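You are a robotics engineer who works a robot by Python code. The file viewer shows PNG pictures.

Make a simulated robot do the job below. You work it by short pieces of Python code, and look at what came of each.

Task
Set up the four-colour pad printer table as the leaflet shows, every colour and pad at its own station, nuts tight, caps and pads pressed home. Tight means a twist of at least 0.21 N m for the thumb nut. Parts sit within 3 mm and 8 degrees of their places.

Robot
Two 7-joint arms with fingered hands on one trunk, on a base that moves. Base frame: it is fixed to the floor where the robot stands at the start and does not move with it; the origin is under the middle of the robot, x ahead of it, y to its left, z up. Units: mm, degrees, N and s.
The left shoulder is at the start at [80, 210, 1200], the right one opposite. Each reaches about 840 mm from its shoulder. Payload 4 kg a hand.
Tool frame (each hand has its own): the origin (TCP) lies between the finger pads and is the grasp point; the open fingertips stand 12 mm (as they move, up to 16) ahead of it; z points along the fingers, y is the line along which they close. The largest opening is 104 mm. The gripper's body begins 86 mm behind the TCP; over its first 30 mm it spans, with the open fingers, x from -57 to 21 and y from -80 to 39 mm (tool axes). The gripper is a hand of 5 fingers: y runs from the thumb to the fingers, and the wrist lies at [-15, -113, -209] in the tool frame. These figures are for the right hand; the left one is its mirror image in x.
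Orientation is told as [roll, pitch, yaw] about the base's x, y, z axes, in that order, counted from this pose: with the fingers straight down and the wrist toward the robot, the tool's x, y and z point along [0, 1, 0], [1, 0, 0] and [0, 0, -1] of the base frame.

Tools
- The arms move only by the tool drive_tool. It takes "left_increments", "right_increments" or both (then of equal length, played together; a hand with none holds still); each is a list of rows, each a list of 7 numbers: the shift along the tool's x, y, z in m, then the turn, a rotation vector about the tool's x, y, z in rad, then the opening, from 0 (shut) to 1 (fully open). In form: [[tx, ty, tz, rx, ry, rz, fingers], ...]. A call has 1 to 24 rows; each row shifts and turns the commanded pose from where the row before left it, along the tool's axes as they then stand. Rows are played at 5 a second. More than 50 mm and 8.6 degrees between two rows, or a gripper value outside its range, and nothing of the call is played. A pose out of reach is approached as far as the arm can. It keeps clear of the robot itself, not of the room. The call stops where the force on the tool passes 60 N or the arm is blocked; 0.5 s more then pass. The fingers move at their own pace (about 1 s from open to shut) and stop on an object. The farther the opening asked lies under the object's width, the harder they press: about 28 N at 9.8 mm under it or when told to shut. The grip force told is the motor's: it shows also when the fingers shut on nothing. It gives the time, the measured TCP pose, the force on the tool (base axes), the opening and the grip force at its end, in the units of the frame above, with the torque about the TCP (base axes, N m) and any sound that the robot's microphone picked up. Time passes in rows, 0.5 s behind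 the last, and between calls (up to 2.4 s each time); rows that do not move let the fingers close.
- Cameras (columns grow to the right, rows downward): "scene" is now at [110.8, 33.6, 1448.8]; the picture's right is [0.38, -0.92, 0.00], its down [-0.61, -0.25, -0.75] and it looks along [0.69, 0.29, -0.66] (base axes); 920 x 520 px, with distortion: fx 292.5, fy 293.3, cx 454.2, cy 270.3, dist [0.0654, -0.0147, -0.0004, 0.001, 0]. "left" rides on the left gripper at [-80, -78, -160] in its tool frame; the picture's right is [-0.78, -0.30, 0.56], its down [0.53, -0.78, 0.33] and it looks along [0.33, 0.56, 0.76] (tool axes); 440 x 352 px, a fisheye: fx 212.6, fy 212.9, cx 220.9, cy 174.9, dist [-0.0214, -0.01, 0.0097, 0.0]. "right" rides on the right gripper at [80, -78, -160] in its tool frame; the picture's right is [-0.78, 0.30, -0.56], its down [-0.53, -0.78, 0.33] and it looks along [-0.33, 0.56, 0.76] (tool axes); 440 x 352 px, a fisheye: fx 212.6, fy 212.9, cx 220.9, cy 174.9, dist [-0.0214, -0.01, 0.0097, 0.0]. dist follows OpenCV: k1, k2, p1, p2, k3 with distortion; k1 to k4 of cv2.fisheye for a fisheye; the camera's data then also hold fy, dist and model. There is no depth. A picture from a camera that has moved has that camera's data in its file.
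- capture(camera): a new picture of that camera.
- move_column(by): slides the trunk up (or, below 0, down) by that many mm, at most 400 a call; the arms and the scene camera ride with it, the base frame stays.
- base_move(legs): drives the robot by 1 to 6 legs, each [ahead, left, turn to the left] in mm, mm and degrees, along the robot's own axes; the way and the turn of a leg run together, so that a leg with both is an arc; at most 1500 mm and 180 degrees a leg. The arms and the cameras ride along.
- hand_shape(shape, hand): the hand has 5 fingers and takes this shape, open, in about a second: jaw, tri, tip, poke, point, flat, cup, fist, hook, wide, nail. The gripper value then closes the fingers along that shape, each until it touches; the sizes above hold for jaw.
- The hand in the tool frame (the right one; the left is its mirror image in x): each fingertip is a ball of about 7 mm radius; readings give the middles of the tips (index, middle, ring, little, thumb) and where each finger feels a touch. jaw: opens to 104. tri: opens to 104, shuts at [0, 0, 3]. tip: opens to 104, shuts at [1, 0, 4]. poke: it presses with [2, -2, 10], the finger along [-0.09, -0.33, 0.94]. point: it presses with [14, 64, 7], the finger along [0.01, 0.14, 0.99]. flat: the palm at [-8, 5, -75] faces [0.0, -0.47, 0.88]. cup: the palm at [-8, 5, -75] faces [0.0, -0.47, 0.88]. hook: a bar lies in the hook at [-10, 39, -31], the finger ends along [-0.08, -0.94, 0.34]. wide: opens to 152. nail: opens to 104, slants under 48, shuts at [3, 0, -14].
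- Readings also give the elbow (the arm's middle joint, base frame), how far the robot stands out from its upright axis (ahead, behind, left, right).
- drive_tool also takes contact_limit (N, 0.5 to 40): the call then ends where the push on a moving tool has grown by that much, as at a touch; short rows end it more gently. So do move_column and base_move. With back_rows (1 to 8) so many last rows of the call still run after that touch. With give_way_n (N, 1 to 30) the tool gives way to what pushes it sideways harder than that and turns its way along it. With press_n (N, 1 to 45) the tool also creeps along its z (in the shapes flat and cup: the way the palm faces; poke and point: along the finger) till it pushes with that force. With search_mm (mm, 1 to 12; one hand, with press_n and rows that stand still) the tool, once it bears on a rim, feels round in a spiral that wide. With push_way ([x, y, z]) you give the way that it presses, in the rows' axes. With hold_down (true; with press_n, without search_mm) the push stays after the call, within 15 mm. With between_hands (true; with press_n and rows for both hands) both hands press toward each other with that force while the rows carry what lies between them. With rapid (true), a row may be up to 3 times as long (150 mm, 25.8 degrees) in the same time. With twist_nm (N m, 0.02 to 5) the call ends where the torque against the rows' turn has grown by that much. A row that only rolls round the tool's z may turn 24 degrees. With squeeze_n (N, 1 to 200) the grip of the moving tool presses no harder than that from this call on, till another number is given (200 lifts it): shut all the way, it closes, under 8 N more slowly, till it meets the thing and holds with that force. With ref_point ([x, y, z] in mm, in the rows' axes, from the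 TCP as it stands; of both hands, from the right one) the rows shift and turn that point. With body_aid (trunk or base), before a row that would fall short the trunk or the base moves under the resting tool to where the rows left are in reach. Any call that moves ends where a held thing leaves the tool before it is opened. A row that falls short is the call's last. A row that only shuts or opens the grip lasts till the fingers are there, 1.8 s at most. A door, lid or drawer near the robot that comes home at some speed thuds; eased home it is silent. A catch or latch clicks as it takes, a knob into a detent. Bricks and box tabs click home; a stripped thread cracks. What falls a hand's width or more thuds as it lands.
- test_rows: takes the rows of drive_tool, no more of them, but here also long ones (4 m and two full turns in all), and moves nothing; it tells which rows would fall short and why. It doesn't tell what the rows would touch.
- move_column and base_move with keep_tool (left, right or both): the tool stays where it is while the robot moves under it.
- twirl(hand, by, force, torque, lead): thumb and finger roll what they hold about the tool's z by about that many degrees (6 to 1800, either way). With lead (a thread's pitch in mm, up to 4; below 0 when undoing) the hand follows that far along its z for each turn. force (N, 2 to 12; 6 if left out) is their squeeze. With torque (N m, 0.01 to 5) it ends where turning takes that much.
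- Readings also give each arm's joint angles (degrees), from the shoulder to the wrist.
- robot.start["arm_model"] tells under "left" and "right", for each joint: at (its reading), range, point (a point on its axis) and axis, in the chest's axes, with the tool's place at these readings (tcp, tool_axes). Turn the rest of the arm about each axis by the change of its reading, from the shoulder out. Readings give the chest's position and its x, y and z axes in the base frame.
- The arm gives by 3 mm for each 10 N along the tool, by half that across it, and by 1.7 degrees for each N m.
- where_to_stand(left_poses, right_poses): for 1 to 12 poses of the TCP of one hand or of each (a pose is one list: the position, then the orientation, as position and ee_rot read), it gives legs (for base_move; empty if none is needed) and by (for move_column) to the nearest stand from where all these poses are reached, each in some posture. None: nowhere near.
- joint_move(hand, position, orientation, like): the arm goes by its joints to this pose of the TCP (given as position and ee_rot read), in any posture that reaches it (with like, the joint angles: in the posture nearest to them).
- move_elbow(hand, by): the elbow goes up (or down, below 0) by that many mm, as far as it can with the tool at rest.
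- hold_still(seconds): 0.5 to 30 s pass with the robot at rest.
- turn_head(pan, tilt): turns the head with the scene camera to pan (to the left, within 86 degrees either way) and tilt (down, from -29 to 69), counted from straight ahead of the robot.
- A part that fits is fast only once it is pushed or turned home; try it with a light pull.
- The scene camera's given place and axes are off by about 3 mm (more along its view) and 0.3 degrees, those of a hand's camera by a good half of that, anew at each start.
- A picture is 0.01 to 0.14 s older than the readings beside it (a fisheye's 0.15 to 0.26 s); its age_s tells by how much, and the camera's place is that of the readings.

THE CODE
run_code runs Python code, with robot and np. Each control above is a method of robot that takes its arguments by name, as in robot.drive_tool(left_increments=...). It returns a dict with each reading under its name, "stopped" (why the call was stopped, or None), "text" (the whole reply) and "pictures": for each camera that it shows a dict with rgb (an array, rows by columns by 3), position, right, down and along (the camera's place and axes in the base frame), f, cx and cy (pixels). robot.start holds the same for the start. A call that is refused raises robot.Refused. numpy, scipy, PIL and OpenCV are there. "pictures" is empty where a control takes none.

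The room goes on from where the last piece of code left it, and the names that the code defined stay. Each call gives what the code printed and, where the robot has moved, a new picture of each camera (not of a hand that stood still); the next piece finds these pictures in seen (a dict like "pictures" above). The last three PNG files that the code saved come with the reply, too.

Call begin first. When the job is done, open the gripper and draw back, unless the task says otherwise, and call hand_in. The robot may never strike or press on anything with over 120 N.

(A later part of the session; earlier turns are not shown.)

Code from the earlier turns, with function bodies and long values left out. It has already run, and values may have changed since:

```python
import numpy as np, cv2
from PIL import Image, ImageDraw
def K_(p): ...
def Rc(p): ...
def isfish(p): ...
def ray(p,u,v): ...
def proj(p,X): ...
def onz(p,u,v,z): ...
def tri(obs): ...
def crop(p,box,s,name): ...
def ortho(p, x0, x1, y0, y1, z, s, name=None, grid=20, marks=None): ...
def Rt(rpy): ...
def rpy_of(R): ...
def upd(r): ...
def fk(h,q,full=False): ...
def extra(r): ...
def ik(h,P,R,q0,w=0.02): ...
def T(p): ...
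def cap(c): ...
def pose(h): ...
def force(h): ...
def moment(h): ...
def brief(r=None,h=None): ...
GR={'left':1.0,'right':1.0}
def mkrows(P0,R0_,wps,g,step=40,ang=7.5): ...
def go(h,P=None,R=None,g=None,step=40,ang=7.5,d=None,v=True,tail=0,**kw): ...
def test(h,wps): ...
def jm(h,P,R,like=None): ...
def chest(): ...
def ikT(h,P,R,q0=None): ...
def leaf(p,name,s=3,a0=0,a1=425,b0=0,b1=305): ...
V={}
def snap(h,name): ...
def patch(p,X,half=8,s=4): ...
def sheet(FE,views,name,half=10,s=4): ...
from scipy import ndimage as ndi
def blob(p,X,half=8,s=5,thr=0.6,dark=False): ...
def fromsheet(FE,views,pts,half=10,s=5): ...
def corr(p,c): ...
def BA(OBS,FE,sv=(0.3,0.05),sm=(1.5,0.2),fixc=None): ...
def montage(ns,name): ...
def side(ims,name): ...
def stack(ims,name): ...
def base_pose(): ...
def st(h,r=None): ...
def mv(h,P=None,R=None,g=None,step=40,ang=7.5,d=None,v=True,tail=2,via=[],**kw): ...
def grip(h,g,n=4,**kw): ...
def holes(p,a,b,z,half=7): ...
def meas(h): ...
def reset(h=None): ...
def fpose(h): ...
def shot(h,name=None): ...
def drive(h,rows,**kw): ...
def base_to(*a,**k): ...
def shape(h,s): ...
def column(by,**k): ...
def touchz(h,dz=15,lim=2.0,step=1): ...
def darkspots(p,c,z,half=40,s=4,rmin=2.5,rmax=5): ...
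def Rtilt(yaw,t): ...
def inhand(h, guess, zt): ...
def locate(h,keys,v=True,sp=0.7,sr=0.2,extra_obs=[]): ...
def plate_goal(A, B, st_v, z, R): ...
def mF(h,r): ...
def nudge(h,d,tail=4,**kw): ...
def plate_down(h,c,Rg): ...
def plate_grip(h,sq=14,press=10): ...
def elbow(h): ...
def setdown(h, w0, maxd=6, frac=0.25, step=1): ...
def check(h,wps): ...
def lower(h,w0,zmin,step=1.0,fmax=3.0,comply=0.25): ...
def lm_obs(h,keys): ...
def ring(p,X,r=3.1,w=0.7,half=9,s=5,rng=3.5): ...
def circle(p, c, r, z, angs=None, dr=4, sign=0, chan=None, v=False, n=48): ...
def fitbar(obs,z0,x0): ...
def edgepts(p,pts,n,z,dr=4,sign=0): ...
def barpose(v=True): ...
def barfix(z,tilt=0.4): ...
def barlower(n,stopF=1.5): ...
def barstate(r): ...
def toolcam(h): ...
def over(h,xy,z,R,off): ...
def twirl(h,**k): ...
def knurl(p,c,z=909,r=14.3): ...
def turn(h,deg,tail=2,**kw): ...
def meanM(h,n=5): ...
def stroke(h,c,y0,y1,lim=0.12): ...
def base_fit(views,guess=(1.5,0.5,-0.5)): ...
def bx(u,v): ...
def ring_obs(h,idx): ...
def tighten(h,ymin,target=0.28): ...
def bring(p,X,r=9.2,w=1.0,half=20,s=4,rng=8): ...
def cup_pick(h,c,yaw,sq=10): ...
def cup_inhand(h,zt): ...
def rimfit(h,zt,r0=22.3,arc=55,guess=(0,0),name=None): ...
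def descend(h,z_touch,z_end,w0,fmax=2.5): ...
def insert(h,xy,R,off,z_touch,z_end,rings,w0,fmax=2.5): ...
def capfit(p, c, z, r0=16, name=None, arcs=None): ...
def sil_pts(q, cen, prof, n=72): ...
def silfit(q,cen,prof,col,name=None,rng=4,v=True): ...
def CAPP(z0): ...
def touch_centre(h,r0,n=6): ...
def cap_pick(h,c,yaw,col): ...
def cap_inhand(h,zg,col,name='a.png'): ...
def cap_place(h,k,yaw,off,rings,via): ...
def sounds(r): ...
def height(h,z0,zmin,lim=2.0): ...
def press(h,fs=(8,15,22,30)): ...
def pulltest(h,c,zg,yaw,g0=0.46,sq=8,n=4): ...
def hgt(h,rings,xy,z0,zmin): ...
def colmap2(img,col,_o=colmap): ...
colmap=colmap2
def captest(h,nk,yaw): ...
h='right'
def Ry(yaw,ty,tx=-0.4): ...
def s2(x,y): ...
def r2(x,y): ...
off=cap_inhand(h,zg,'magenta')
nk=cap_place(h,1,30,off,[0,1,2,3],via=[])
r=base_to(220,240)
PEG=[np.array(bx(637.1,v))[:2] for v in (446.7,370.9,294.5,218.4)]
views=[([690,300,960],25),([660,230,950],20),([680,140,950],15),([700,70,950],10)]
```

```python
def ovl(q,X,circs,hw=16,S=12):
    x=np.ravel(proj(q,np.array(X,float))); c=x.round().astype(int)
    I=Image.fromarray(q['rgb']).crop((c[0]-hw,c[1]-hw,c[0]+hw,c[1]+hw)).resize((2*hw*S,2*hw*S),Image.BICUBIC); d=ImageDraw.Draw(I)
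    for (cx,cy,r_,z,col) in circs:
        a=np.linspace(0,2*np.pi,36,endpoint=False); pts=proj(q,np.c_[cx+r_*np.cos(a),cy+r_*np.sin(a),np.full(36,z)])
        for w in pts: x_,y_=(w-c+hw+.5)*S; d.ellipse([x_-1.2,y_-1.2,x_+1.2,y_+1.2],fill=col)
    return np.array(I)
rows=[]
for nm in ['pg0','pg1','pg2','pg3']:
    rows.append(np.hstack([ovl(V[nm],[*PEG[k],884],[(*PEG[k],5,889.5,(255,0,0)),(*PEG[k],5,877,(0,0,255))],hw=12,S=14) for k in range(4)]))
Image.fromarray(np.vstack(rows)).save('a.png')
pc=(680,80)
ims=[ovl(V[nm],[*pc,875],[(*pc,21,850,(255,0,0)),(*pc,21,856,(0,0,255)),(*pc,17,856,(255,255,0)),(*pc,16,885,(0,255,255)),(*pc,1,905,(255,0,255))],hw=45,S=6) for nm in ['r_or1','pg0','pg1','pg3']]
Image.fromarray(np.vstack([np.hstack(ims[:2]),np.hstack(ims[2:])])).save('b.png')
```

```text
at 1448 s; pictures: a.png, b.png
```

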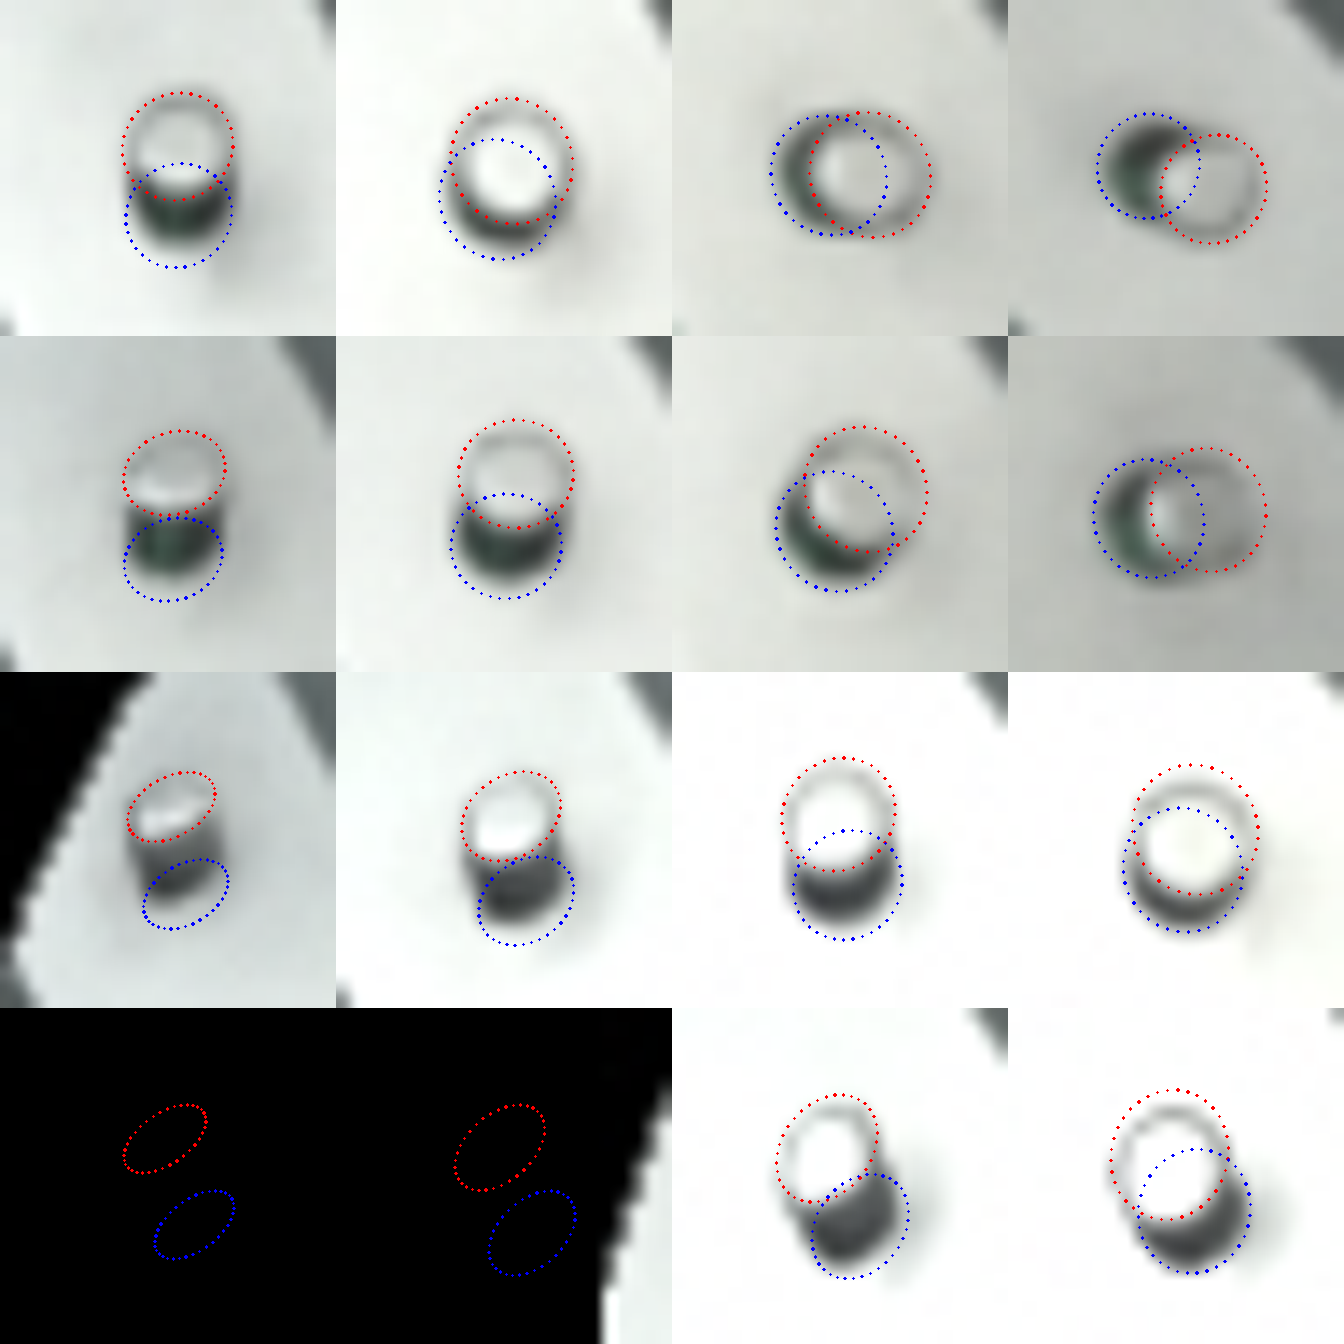

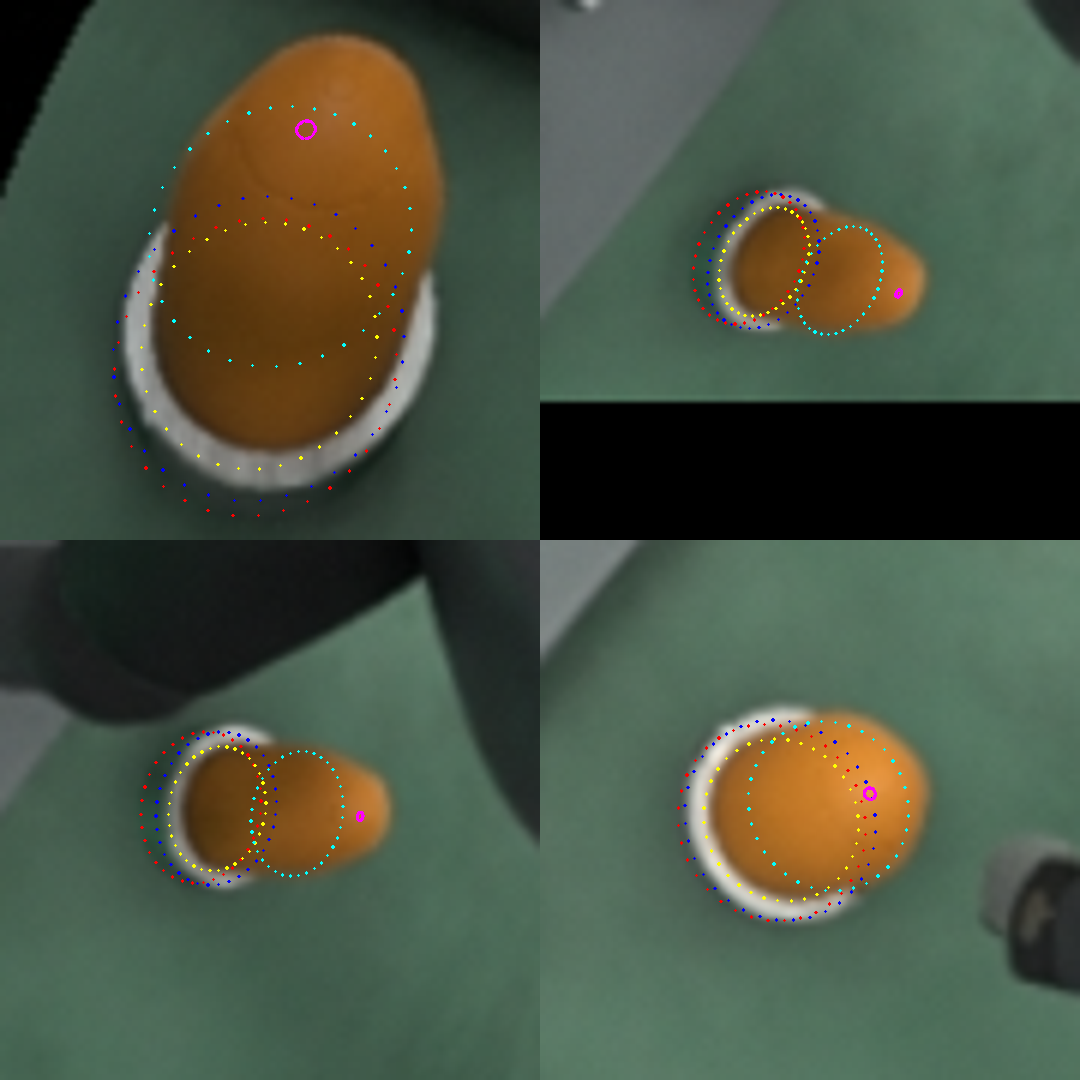

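```python
from scipy.optimize import minimize
def silscore(q,m,c,prof):
    pts,nr=sil_pts(q,np.array(c[:2]),prof); f=lambda w: ndi.map_coordinates(m,[w[:,1],w[:,0]],order=1)
    d=f(pts-nr*0.9)-f(pts+nr*0.9); return np.mean(np.clip(d,-.05,0.25))
Q=[V[n] for n in ['pg0','pg1','pg3']]; M=[ndi.gaussian_filter(colmap(q['rgb'],'orange'),0.5) for q in Q]
def oprof(x): 
    return [(x[2],x[3]),(x[2],x[4])]+[(x[6]*np.cos(a),x[5]-x[6]+x[6]*np.sin(a)) for a in np.radians([20,40,60,80])]
x0=np.array([681.5,80,17,862,892,913,9.])
res=minimize(lambda x:-sum(silscore(q,m,x[:2],oprof(x)) for q,m in zip(Q,M)),x0,method='Powell',bounds=[(a-4,a+4) for a in x0]); print(res.x.round(1),res.fun)
x=res.x; pc=x[:2]
ims=[ovl(V[nm],[*pc,875],[(*pc,21,850,(255,0,0)),(*pc,21.5,x[3],(0,0,255))]+[(*pc,r_,z_,(0,255,255)) for r_,z_ in oprof(x)],hw=45,S=6) for nm in ['r_or1','pg0','pg1','pg3']]
Image.fromarray(np.vstack([np.hstack(ims[:2]),np.hstack(ims[2:])])).save('b.png')
```

```text
[680.9  80.   16.4 860.6 888.  909.8  12.5] -0.569281969639087
at 1448 s; pictures: b.png
```

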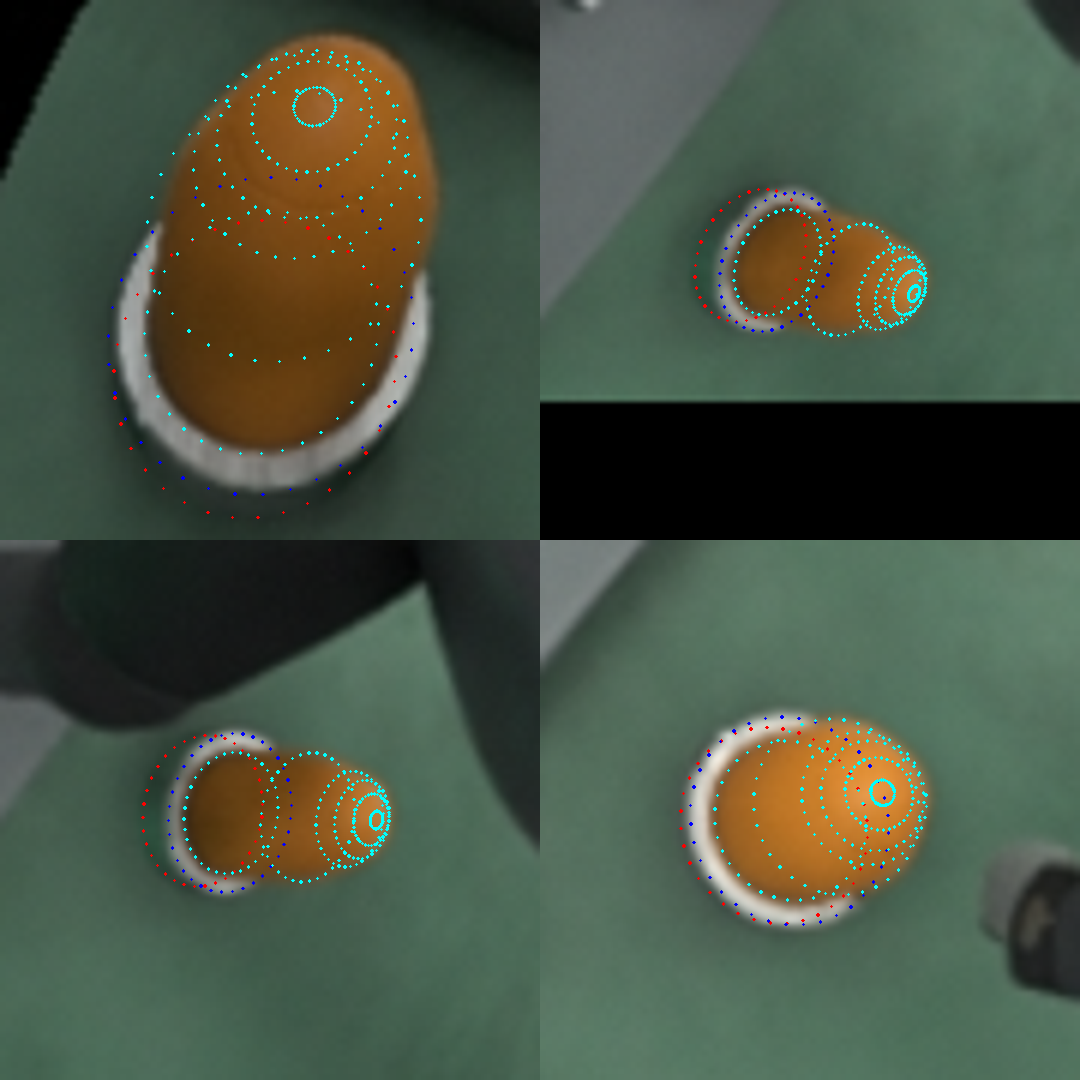

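```python
def ringfit(q,cen,z,r=21.2,rng=3,name=None,ztop=None,v=True):
    # outer edge of the bright foot ledge: use the points with strongest bright->dark step
    m=q['rgb'].astype(float).min(2)/255.; m=ndi.gaussian_filter(m,0.4); cen=np.array(cen[:2],float)
    a=np.radians(np.arange(0,360,5.)); U=np.c_[np.cos(a),np.sin(a)]
    def prof(c,rr): 
        w=proj(q,np.c_[c+rr*U,np.full(len(a),z)]); return ndi.map_coordinates(m,[w[:,1],w[:,0]],order=1)
    def sc(c): return np.mean(np.clip(prof(c,r-2.0)-np.maximum(prof(c,r+1.2),prof(c,r-5.3)),0,1))
    for stp,n in [(1.0,rng),(0.2,5)]:
        G=[cen+stp*np.array([i,j]) for i in range(-n,n+1) for j in range(-n,n+1)]; s=[sc(g) for g in G]; cen=G[int(np.argmax(s))]
    if v: print('ring',cen.round(2),'score %.3f'%max(s))
    if name: Image.fromarray(ovl(q,[*cen,z+8],[(*cen,r,z,(255,0,0)),(*cen,r-4,z,(0,0,255))],hw=45,S=9)).save(name)
    return cen
for nm in ['pg0','pg1','pg2','pg3']:
    for z in (860,862): print(nm,z,end=' '); ringfit(V[nm],(681,80),z)
Rp=Rtilt(15,-.4)
mv(h,[681.3,80.5,935],Rp,g=0.6,step=10,tail=2,v=False)
mv(h,[681.3,80.5,900],Rp,step=7,tail=4,contact_limit=3)
locate(h,[],extra_obs=ring_obs(h,[6,7]))
q=shot(h,'or2'); 
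for z in (860,862): c=ringfit(q,(681,80),z,name='a.png')
```

```text
pg0 860 ring [680.8  81.2] score 0.096
pg0 862 ring [680.2  83. ] score 0.101
pg1 860 ring [681.   80.8] score 0.113
pg1 862 ring [679.8  82. ] score 0.120
pg2 860 ring [680.   79.4] score 0.108
pg2 862 ring [679.4  80.2] score 0.110
pg3 860 ring [680.2  80.6] score 0.209
pg3 862 ring [679.8  80.8] score 0.219
right P [681.2  80.  899.7] rot [-0.1 -0.3 15. ] F [-0.2 -0.1  0. ] M [-0.01  0.01  0.01] w 60.2 g 0.0 q [ 68  43 -96 111  27 -68  28]
locate [-0.63 -0.99 -1.14 -0.26  0.03  0.12] res [-0.   0.2  0.  -0. ]
ring [681.   80.6] score 0.172
ring [680.2  81. ] score 0.184
at 1451 s; pictures: scene, right, a.png
```

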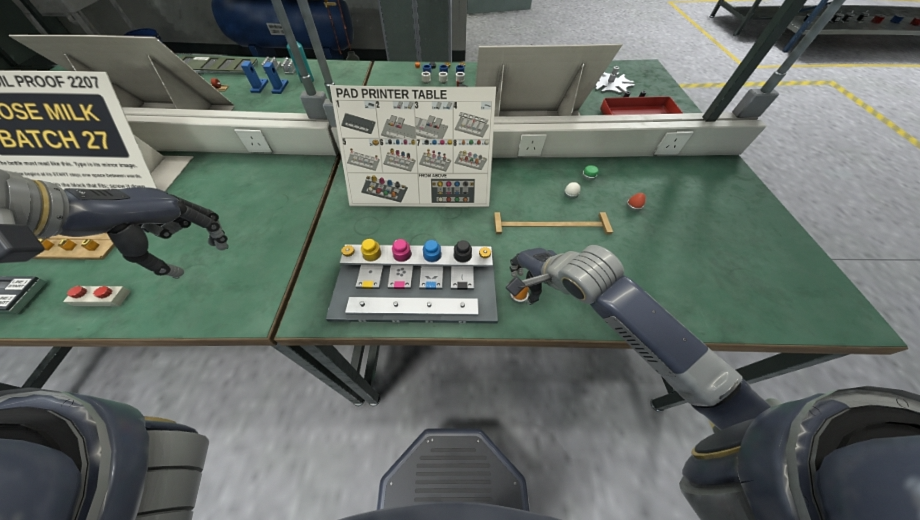

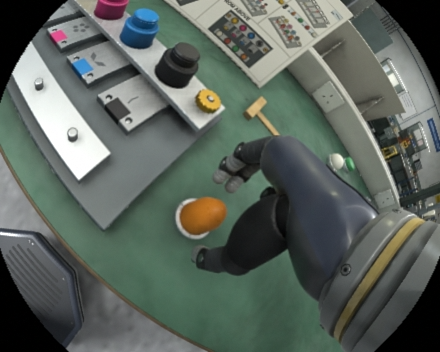

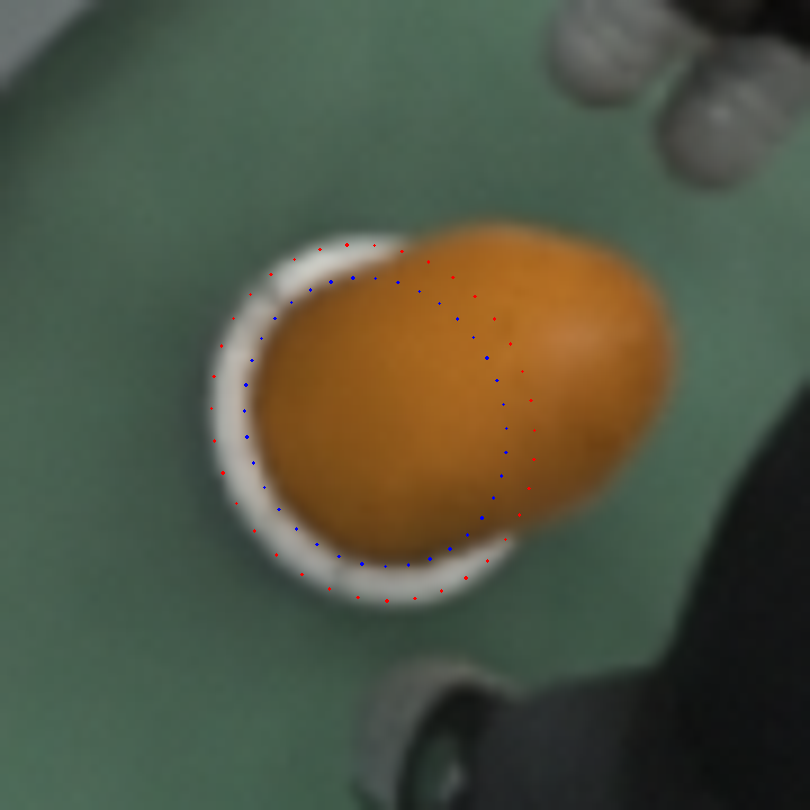

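```python
def edge_sc(q,m,c,r,z):
    cam=q['position'][:2]-np.array(c[:2]); a0=np.arctan2(cam[1],cam[0])
    a=a0+np.radians(np.arange(-105,106,5.)); U=np.c_[np.cos(a),np.sin(a)]
    def prof(rr):
        w=proj(q,np.c_[np.array(c[:2])+rr*U,np.full(len(a),z)]); return ndi.map_coordinates(m,[w[:,1],w[:,0]],order=3,prefilter=False)
    return np.mean(np.clip(prof(r-0.8)-prof(r+0.8),-0.03,0.3))
def wmap(q): return q['rgb'].astype(float).mean(2)/255.
Q=[V[n] for n in ['pg0','pg1','pg2','pg3','or2']]; M=[wmap(q) for q in Q]
res=minimize(lambda x:-sum(edge_sc(q,m,x[:2],x[2],x[3]) for q,m in zip(Q,M)),[681,80.5,21.8,860],method='Nelder-Mead',options=dict(xatol=.02,fatol=1e-5,initial_simplex=np.array([681,80.5,21.8,860])+np.vstack([np.zeros(4),np.eye(4)*.7]))); print(res.x.round(2),res.fun)
RF,ZF=res.x[2],res.x[3]-850
def footfit(q,cen,z0,rng=3,name=None,v=True):
    m=wmap(q); cen=np.array(cen[:2],float)
    for stp,n in [(1.0,rng),(0.2,5)]:
        G=[cen+stp*np.array([i,j]) for i in range(-n,n+1) for j in range(-n,n+1)]; s=[edge_sc(q,m,g,RF,z0+ZF) for g in G]; cen=G[int(np.argmax(s))]
    if v: print('foot',cen.round(2),'score %.3f'%max(s))
    if name: Image.fromarray(ovl(q,[*cen,z0+ZF+8],[(*cen,RF,z0+ZF,(255,0,0)),(*cen,RF,z0,(0,0,255))],hw=45,S=9)).save(name)
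    return cen
for q in Q: c=footfit(q,res.x[:2],850,name='a.png')
```

```text
[681.25  79.92  21.93 860.02] -0.796192693942352
foot [681.05  80.72] score 0.109
foot [681.05  79.72] score 0.127
foot [681.05  79.92] score 0.121
foot [681.25  79.72] score 0.244
foot [681.65  79.92] score 0.210
at 1451 s; pictures: a.png
```

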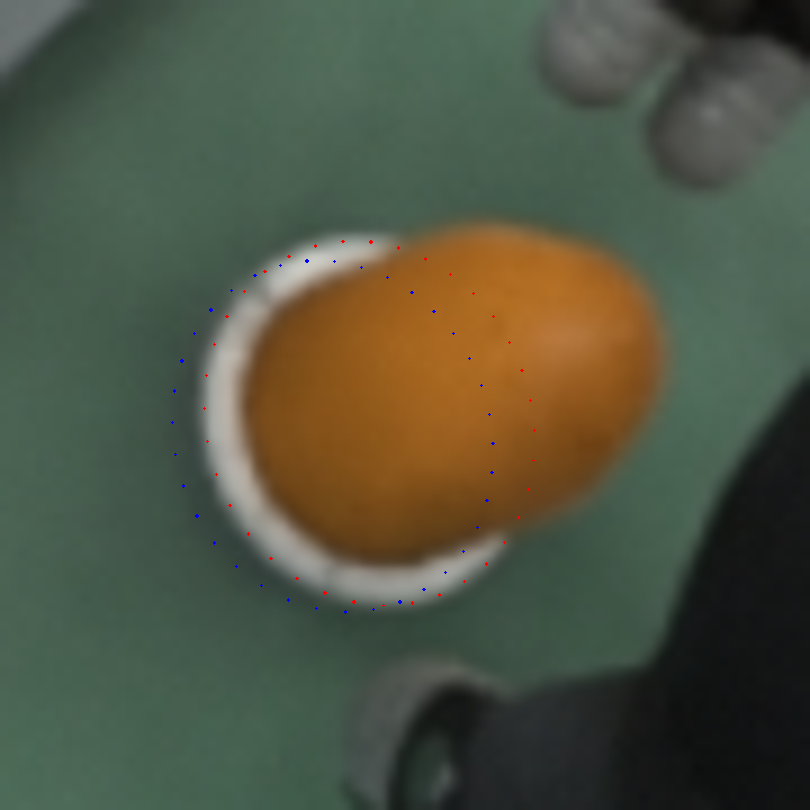

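```python
r=mv(h,[681.4,79.9,872.8],Rp,step=5,contact_limit=3,tail=3)
if not r['stopped']:
    zg=fpose(h)[0][2]
    grip(h,0.1,n=5,squeeze_n=12)
    r=mv(h,d=[0,0,30],step=5,tail=5)
    q,F=toolcam(h); c=footfit(q,(0,0),850-zg,name='a.png'); off=np.array([c[0],-c[1],zg-850]); print(off); touch_centre(h,17.3,5)
    r=upd(robot.hold_still(seconds=2)); print(mF(h,r))
```

```text
right P [681.5  79.9 872.8] rot [ 0.1 -0.4 15. ] F [-0.1 -0.1  0. ] M [-0.03  0.   -0.01] w 60.2 g 0.0 q [ 70  40 -99 108  24 -64  27]
right P [681.7  79.9 872.8] rot [ 0.2 -0.4 14.9] F [ 0.2 -0.2  0.3] M [-0.03 -0.03 -0.01] w 29.5 g 12.0 q [ 70  40 -99 108  24 -64  27]
  | right_touch: [[8.6, 16.4, 4.2], [-3.5, 20.4, 12.6], -, -, [-0.2, -18.4, 2.4]]
  tips [[8.5, 19.9, 4.4], [-9.2, 22.2, 4.2], [-25.2, -5.2, -64.5], [-37.2, -5.2, -71.0], [-0.4, -23.4, 2.0]]
right P [681.6  80.2 902.7] rot [ 0.2 -0.4 14.9] F [ 0.1  0.1 -1. ] M [-0.01 -0.05  0.01] w 29.6 g 11.7 q [ 67  43 -95 111  27 -68  28]
  | right_touch: [[7.2, 16.4, 4.2], [-3.8, 20.4, 12.4], -, -, [0.7, -18.5, 3.3]]
foot [0.  0.6] score 0.098
[ 0.   -0.6  22.79]
touch centre [1.29 0.31 6.37] 5
[-0.07  0.06 -0.75]
at 1462 s; pictures: scene, right, a.png
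```

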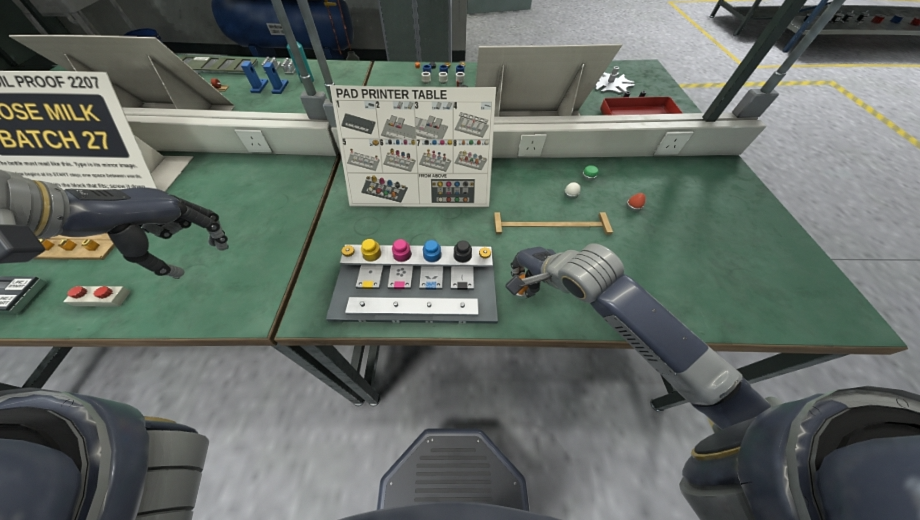

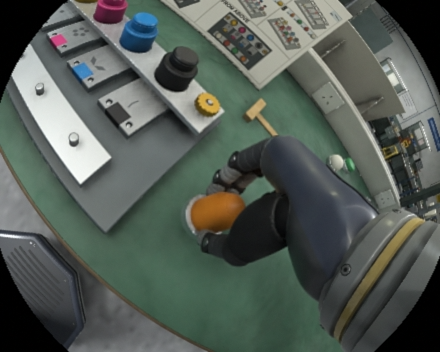

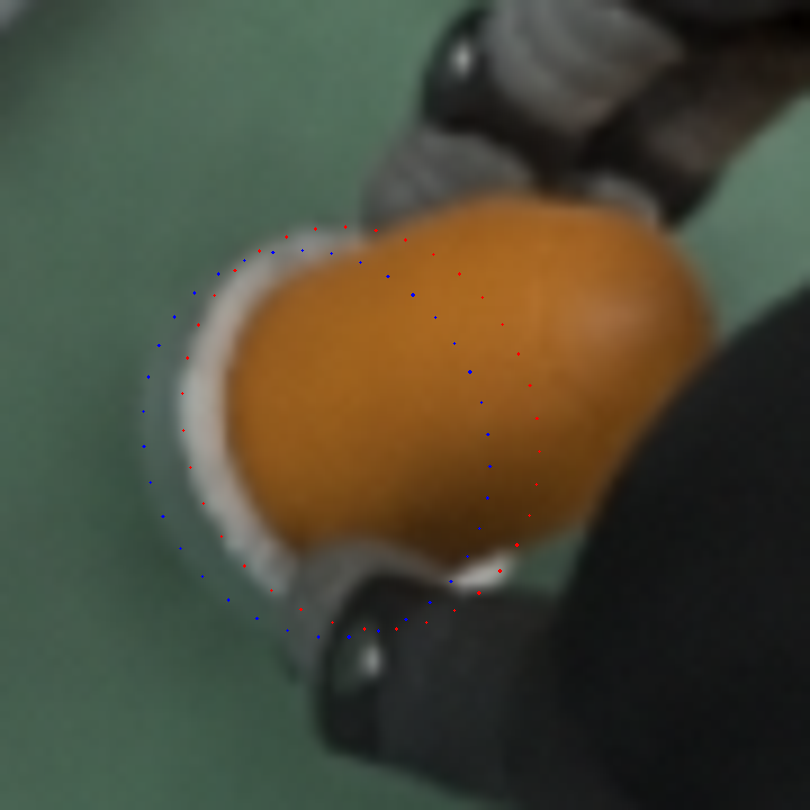

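```python
Q=[V[n] for n in ['pg0','pg1','pg3','or2']]; M=[ndi.gaussian_filter(colmap(q_['rgb'],'orange'),0.5) for q_ in Q]
cc=np.array([681.25,79.92])
def oprof(x,z0=850): 
    return [(x[0],z0+10),(x[0],z0+x[1])]+[(x[3]*np.cos(a),z0+x[2]-x[3]+x[3]*np.sin(a)) for a in np.radians([20,40,60,80])]
x0=np.array([17,38,60,11.])
res=minimize(lambda x:-sum(silscore(q_,m,cc,oprof(x)) for q_,m in zip(Q,M)),x0,method='Powell',bounds=[(a-4,a+4) for a in x0]); print(res.x.round(1),res.fun); OX=res.x
def silovl(q,c,prof,hw=45,S=9):
    pts,_=sil_pts(q,np.array(c[:2]),prof); c_=pts.mean(0).astype(int)
    I=Image.fromarray(q['rgb']).crop((c_[0]-hw,c_[1]-hw,c_[0]+hw,c_[1]+hw)).resize((2*hw*S,2*hw*S),Image.BICUBIC); d=ImageDraw.Draw(I)
    for w in pts: x,y=(w-c_+hw+.5)*S; d.ellipse([x-1.5,y-1.5,x+1.5,y+1.5],fill=(255,255,255))
    return np.array(I)
q,F=toolcam(h)
Image.fromarray(np.hstack([silovl(V['or2'],cc,oprof(OX)),silovl(q,c,oprof(OX,850-zg))])).save('a.png')
```

```text
[16.5 36.4 59.7 12.3] -0.7480654895190109
at 1462 s; pictures: a.png
```

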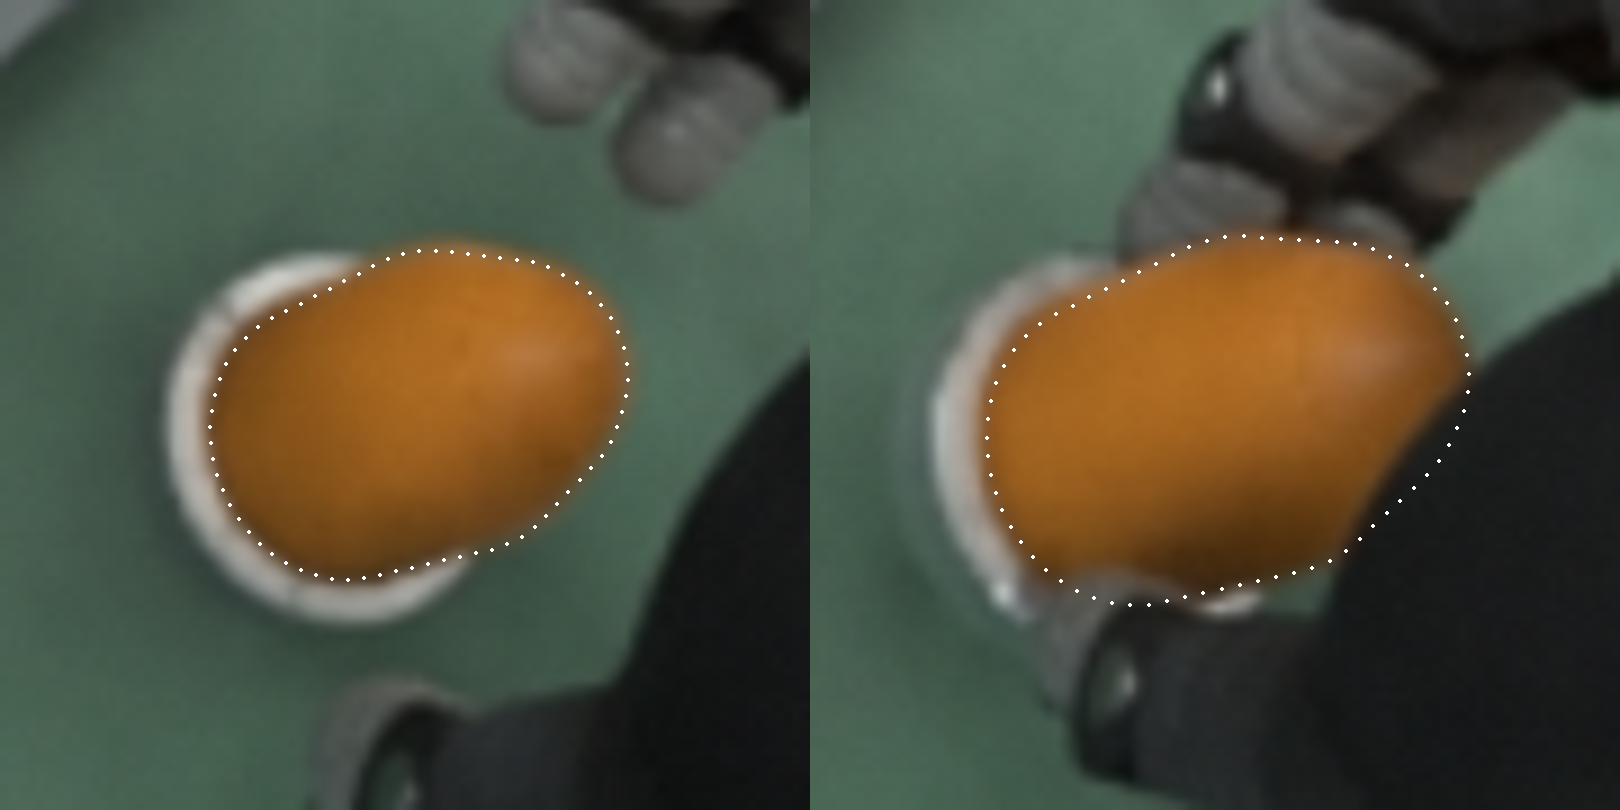

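```python
def pegimg(q,c,r,zt,zr,box,S=6):
    a=np.linspace(0,2*np.pi,48,endpoint=False); U=np.c_[np.cos(a),np.sin(a)]
    T=(proj(q,np.c_[c+r*U,np.full(48,zt)])-box[:2]+.5)*S-.5; B=(proj(q,np.c_[c+r*U,np.full(48,zr)])-box[:2]+.5)*S-.5
    n=box[2]*S; im=np.zeros((n,n),np.uint8)
    cv2.fillConvexPoly(im,(cv2.convexHull(np.r_[T,B].astype(np.float32))[:,0]*16).round().astype(np.int32),255,cv2.LINE_AA,4)
    cv2.fillConvexPoly(im,(T*16).round().astype(np.int32),0,cv2.LINE_AA,4)
    return ndi.gaussian_filter(im/255.,0.65*S).reshape(box[2],S,box[2],S).mean((1,3))
def pegcost(q,c0,c,r,zt,zr):
    x=np.ravel(proj(q,np.array([*c0,885.]))).round().astype(int); box=np.array([x[0]-9,x[1]-9,18])
    if x.min()<20 or x[0]>420 or x[1]>335: return 0
    im=q['rgb'][box[1]:box[1]+18,box[0]:box[0]+18].astype(float).mean(2)
    if np.median(im)<120: return 0
    t=pegimg(q,np.array(c),r,zt,zr,box); return np.corrcoef(im.ravel(),t.ravel())[0,1]
Q=[V[n] for n in ['pg0','pg1','pg2','pg3','or2']]
def tot(x): return sum(pegcost(q_,PEG[k],PEG[k]+x[2*k:2*k+2],*x[8:]) for q_ in Q for k in range(4))
res=minimize(tot,np.r_[np.zeros(8),4.8,888.5,880],method='Powell',options=dict(xtol=.02,ftol=1e-4,maxiter=6),bounds=[(-2,2)]*8+[(3.5,6),(885,893),(876,884)]); print(res.x.round(2),res.fun)
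PX=res.x
for k in range(4):
    o=[]
    for q_ in Q:
        if pegcost(q_,PEG[k],PEG[k],*PX[8:])==0: continue
        rr=minimize(lambda x:pegcost(q_,PEG[k],PEG[k]+x,*PX[8:]),PX[2*k:2*k+2],method='Nelder-Mead',options=dict(xatol=.03,fatol=1e-4,initial_simplex=PX[2*k:2*k+2]+np.array([[0,0],[.5,0],[0,.5]]))); o.append(np.r_[rr.x,rr.fun].round(2).tolist())
    print(k,o)
```

```text
[  0.76   0.7    0.56   0.18   0.22  -0.04  -0.13  -0.23   4.75 888.41 878.99] -12.96819916971397
0 [[1.04, 0.66, -0.91], [0.66, 0.54, -0.93], [0.11, 1.38, -0.34]]
1 [[0.85, -0.05, -0.86], [0.55, 0.21, -0.95], [0.0, 0.67, -0.97]]
2 [[0.44, -0.27, -0.81], [0.34, 0.13, -0.89], [-0.09, 0.42, -0.97], [-0.3, -0.48, -0.96]]
3 [[-0.03, -0.15, -0.92], [-0.34, -0.17, -0.82], [0.01, -0.22, -0.91], [-0.28, -0.23, -0.94], [-0.01, -0.3, -0.93]]
at 1462 s; pictures: none, as the robot has not moved
```

```python
PEG=[PEG[k]+np.array(d) for k,d in enumerate([[0.6,0.6],[0.4,0.25],[0.15,0],[-0.15,-0.22]])]
def pegfit(q,k):
    rr=minimize(lambda x:pegcost(q,PEG[k],PEG[k]+x,*PX[8:]),[0,0],method='Nelder-Mead',options=dict(xatol=.03,fatol=1e-4,initial_simplex=np.array([[0,0],[.5,0],[0,.5]]))); return rr.x.round(2),round(rr.fun,2)
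Rp=Rtilt(20,-.4)
mv(h,[PEG[3][0]+10,PEG[3][1]-38,922],Rp,via=[([680,85,935],Rtilt(15,-.4)),([650,170,935],Rp)],step=20,tail=5); print(elbow(h))
locate(h,[],extra_obs=ring_obs(h,[2,3,4,5,6]))
q=shot(h); print([pegfit(q,k) for k in (1,2,3)])
Image.fromarray(q['rgb']).resize((1320,1056),Image.BICUBIC).save('a.png')
```

```text
right P [648.  182.4 922. ] rot [-0.1 -0.5 20.1] F [-0.2  0.2 -0.7] M [-0.01  0.01  0.02] w 27.5 g 11.6 q [ 47  40 -92 115  18 -79  40]
  | right_touch: [[8.4, 14.6, 3.9], [-4.4, 19.9, 12.3], -, -, [1.3, -18.4, 3.6]]
[ 421. -126. 1028.]
locate [-0.7   0.58 -0.4  -0.01  0.06  0.08] res [ 0.2 -0.1 -0.1  0.1 -0.2  0.  -0.   0.  -0.  -0.1]
[(array([-0.21, -0.12]), np.float64(-0.96)), (array([0.03, 0.09]), np.float64(-0.92)), (array([ 0.19, -0.25]), np.float64(-0.75))]
at 1465 s; pictures: scene, right, a.png
```

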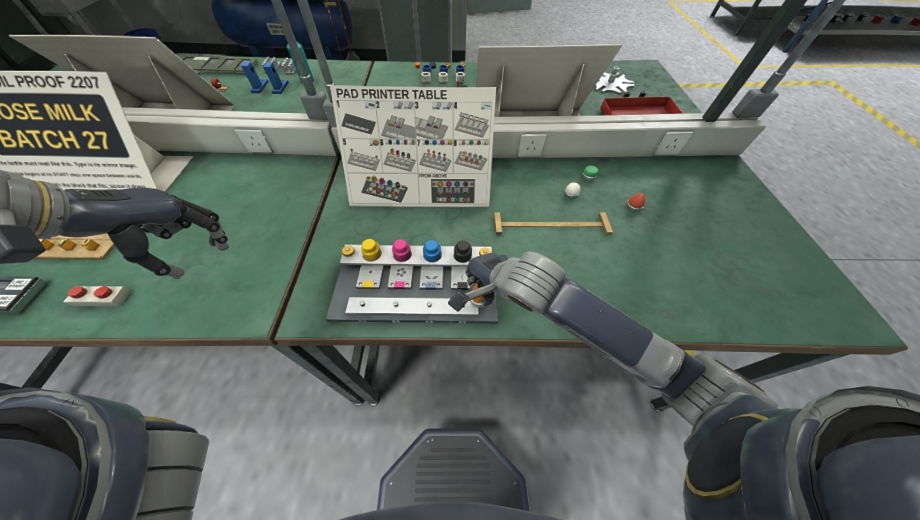

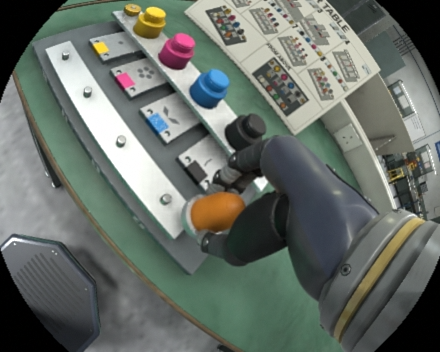

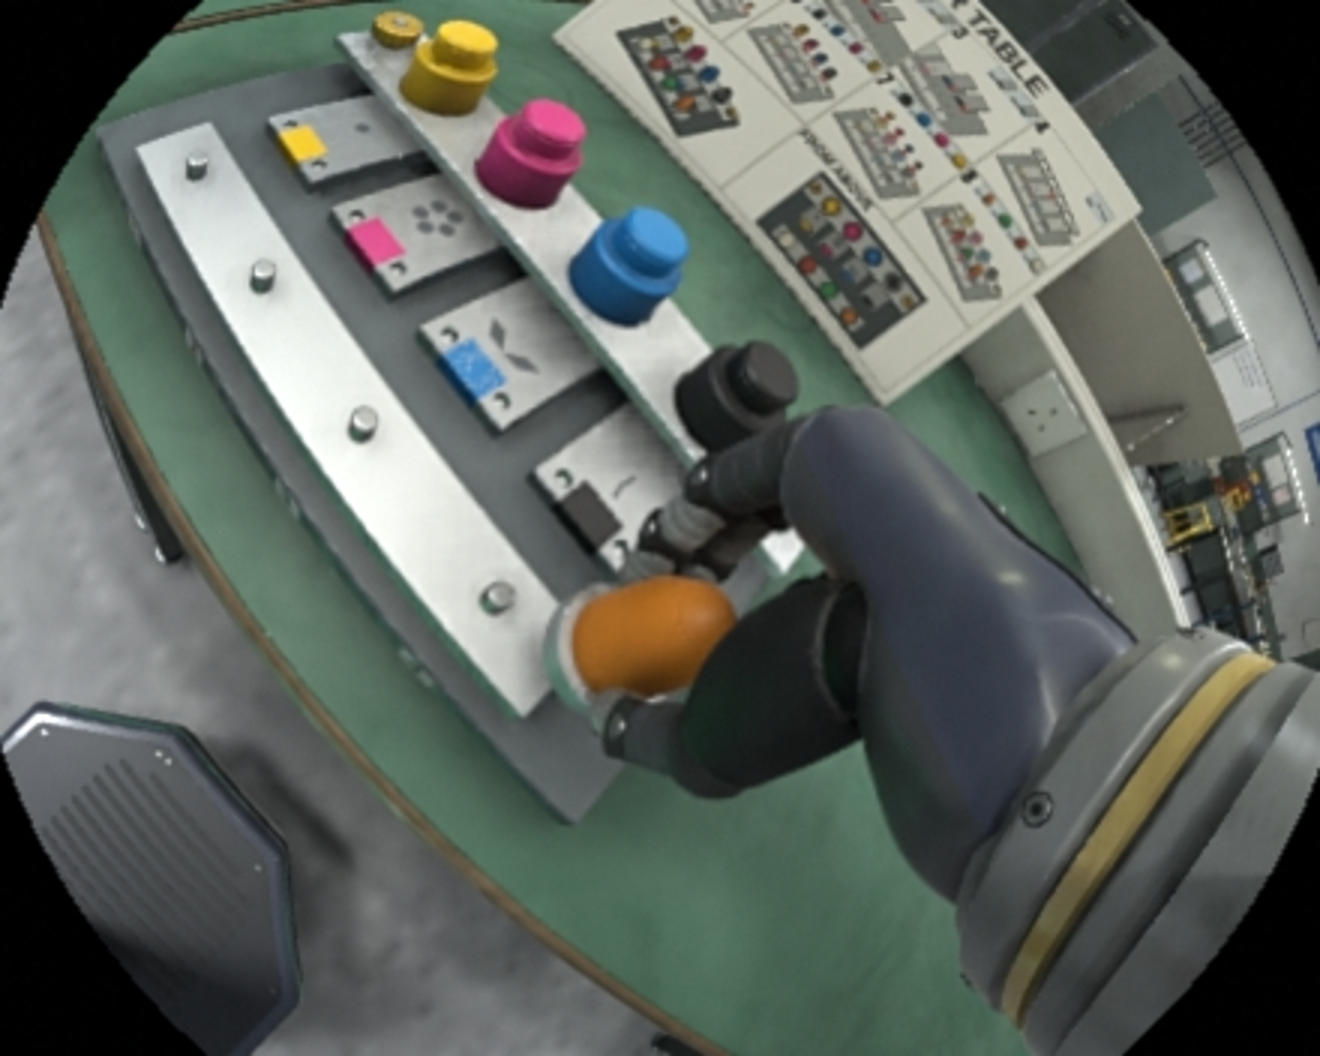

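```python
q,F=toolcam(h); c1=silfit(q,(0,0.6),oprof(OX,850-zg),'orange',rng=2); c2=footfit(q,(0,0.6),850-zg,rng=2)
off=np.array([0.2,-0.6,zg-850])
def pad_down(h,k,Rp,off,rings,w0=0.75,fmax=4):
    zt=888.7+off[2]; xy=PEG[k]
    mv(h,over(h,xy,zt+7,Rp,off),Rp,step=8,tail=4,v=False)
    locate(h,[],v=False,extra_obs=ring_obs(h,rings))
    mv(h,over(h,xy,zt+2.5,Rp,off),Rp,step=2,tail=3,v=False)
    locate(h,[],v=False,extra_obs=ring_obs(h,rings)); P,Rr=fpose(h); e=xy-(P+Rr@off)[:2]; print('err',e.round(2),P.round(1))
    nudge(h,[e[0]*.7,e[1]*.7,0],tail=0)
    for i in range(16):
        r=nudge(h,[0,0,-1],tail=2); F=mF(h,r); print(round(fpose(h)[0][2]-zt,1),F.round(1),sounds(r)[1:])
        if F[2]>fmax-w0 or r['stopped']: break
        if np.hypot(F[0],F[1])>0.8: nudge(h,[.3*F[0],.3*F[1],0],tail=0)
pad_down(h,3,Rp,off,[2,3,4,5])
```

```text
sil [1.  0.6] score 0.150
foot [0.6 0.6] score 0.083
err [0.08 0.71] [637.9 219.2 913.6]
1.4 [ 0.  -0.3 -0.7] []
0.6 [-0.1  0.  -0.6] []
-0.5 [ 0.   0.1 -0.4] []
-1.4 [ 0.3 -0.1  0.3] []
-2.2 [ 1.4 -0.2  1.8] []
-2.8 [1.2 0.2 3.2] []
-3.8 [1.1 1.  0.1] []
-4.9 [ 0.8 -0.4 -0.5] []
-5.8 [ 1.7 -0.5  0.3] []
-6.6 [ 0.7  0.  -0.6] []
-7.8 [ 0.4 -0.4 -0.3] []
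-8.9 [-0.1 -0.4 -0.8] []
-9.9 [-0.9 -1.5  1. ] []
-10.6 [-0.1 -0.6  3.3] ['heard: snap']
at 1482 s; pictures: scene, right
```

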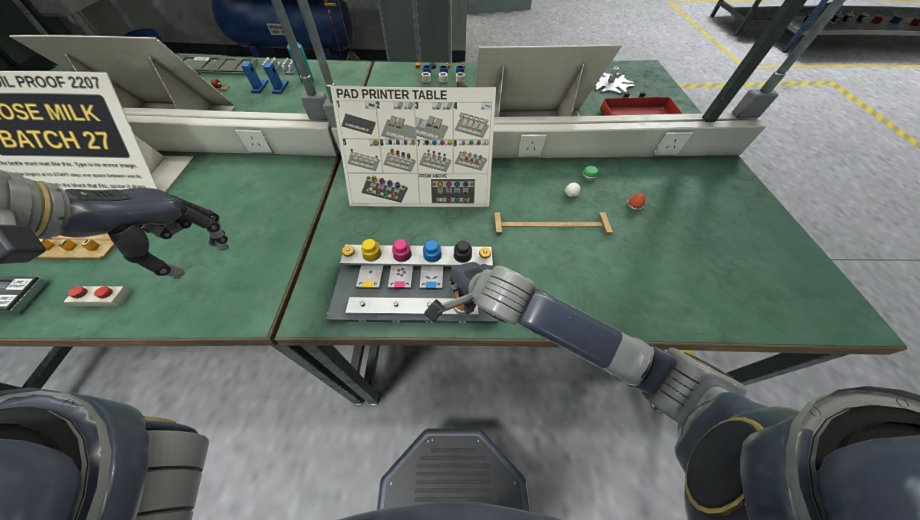

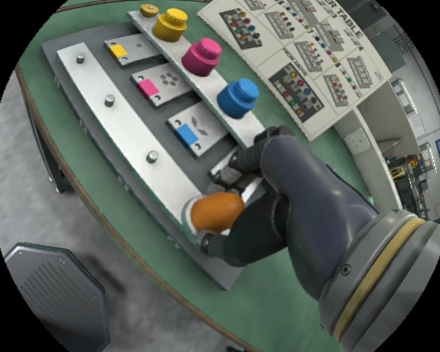

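```python
def pad_finish(h):
    for f in (6,10):
        r=drive(h,[[0,0,0,0,0,0,GR[h]]]*6,press_n=f); print(f,fpose(h)[0].round(1),mF(h,r).round(1),sounds(r))
    for i in range(9):
        r=nudge(h,[0,0,0.8],tail=3); F=mF(h,r); print('pull',fpose(h)[0].round(1),F.round(1),sounds(r)[1:])
        if F[2]<-2.8: break
    for i in range(9):
        r=nudge(h,[0,0,-0.8],tail=3); F=mF(h,r); print('back',fpose(h)[0].round(1),F.round(1),sounds(r)[1:])
        if F[2]>1.5: break
pad_finish(h)
```

```text
6 [640.3 218.6 901.4] [-0.6 -0.3  5.2] ['right_touch: [[6.3, 16.0, 4.2], [-3.7, 19.5, 12.1], -, -, [1.2, -19.1, 3.4]]']
10 [640.1 217.8 900.2] [-0.4 -0.4  8.5] ['right_touch: [[6.8, 15.0, 4.5], [-4.6, 19.2, 12.7], -, -, [0.7, -19.4, 3.5]]']
pull [640.1 217.9 901.3] [-0.8 -2.   5.9] []
pull [640.1 218.  901.9] [-0.3 -1.9  6. ] []
pull [640.1 218.  902.4] [ 0.6 -1.9  3.6] []
pull [640.1 218.  902.8] [ 0.  -2.   1.7] []
pull [640. 218. 903.] [-0.2 -2.7  1.2] []
pull [639.9 218.1 903.2] [ 0.  -1.1 -1.2] []
pull [639.8 218.1 903.4] [-0.6 -1.6 -3.8] []
back [639.8 218.3 902.4] [-0.6 -0.7 -2.5] []
back [639.7 218.4 901.6] [-0.6 -0.8  0.1] []
back [639.7 218.6 900.9] [-0.5 -2.1  2.8] []
at 1493 s; pictures: scene
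```

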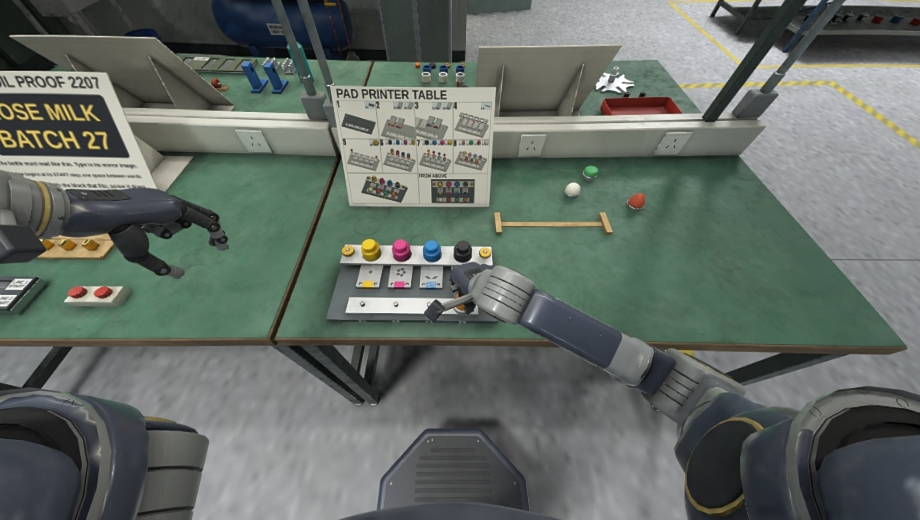

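```python
grip(h,0.58,n=4)
mv(h,d=[0,0,30],step=6,tail=5,v=False)
locate(h,[],extra_obs=ring_obs(h,[2,3,4,5]))
q=shot(h); c=footfit(q,PEG[3],879,name='a.png'); c=silfit(q,PEG[3],oprof(OX,879),'orange',name='b.png'); print(PEG[3])
mv(h,d=[0,0,50],step=15,tail=1)
```

```text
right P [639.7 218.7 901. ] rot [ 0.2 -0.6 19.6] F [ 0.  -0.2 -0.1] M [ 0.01 -0.01  0.01] w 60.4 g 0.1 q [ 40  38 -93 111  13 -78  46]
  tips [[8.5, 36.2, 3.9], [-9.4, 38.4, 4.4], [-25.1, -6.6, -55.9], [-36.4, -7.8, -62.0], [-0.1, -38.0, 3.2]]
locate [-0.32  1.23 -0.66 -0.07  0.07  0.11] res [ 0.1  0.1 -0.1  0.1 -0.1  0.  -0.1 -0.2]
foot [638.34 219.2 ] score 0.122
sil [637.54 220.  ] score 0.184
[637.54 220.  ]
right P [639.5 220.  980.5] rot [ 0.2 -0.5 19.7] F [-0.7 -0.4 -0.5] M [-0.04  0.04 -0.02] w 60.4 g 0.0 q [ 30  47 -78 118  23 -92  47]
at 1499 s; pictures: scene, right, a.png, b.png
```

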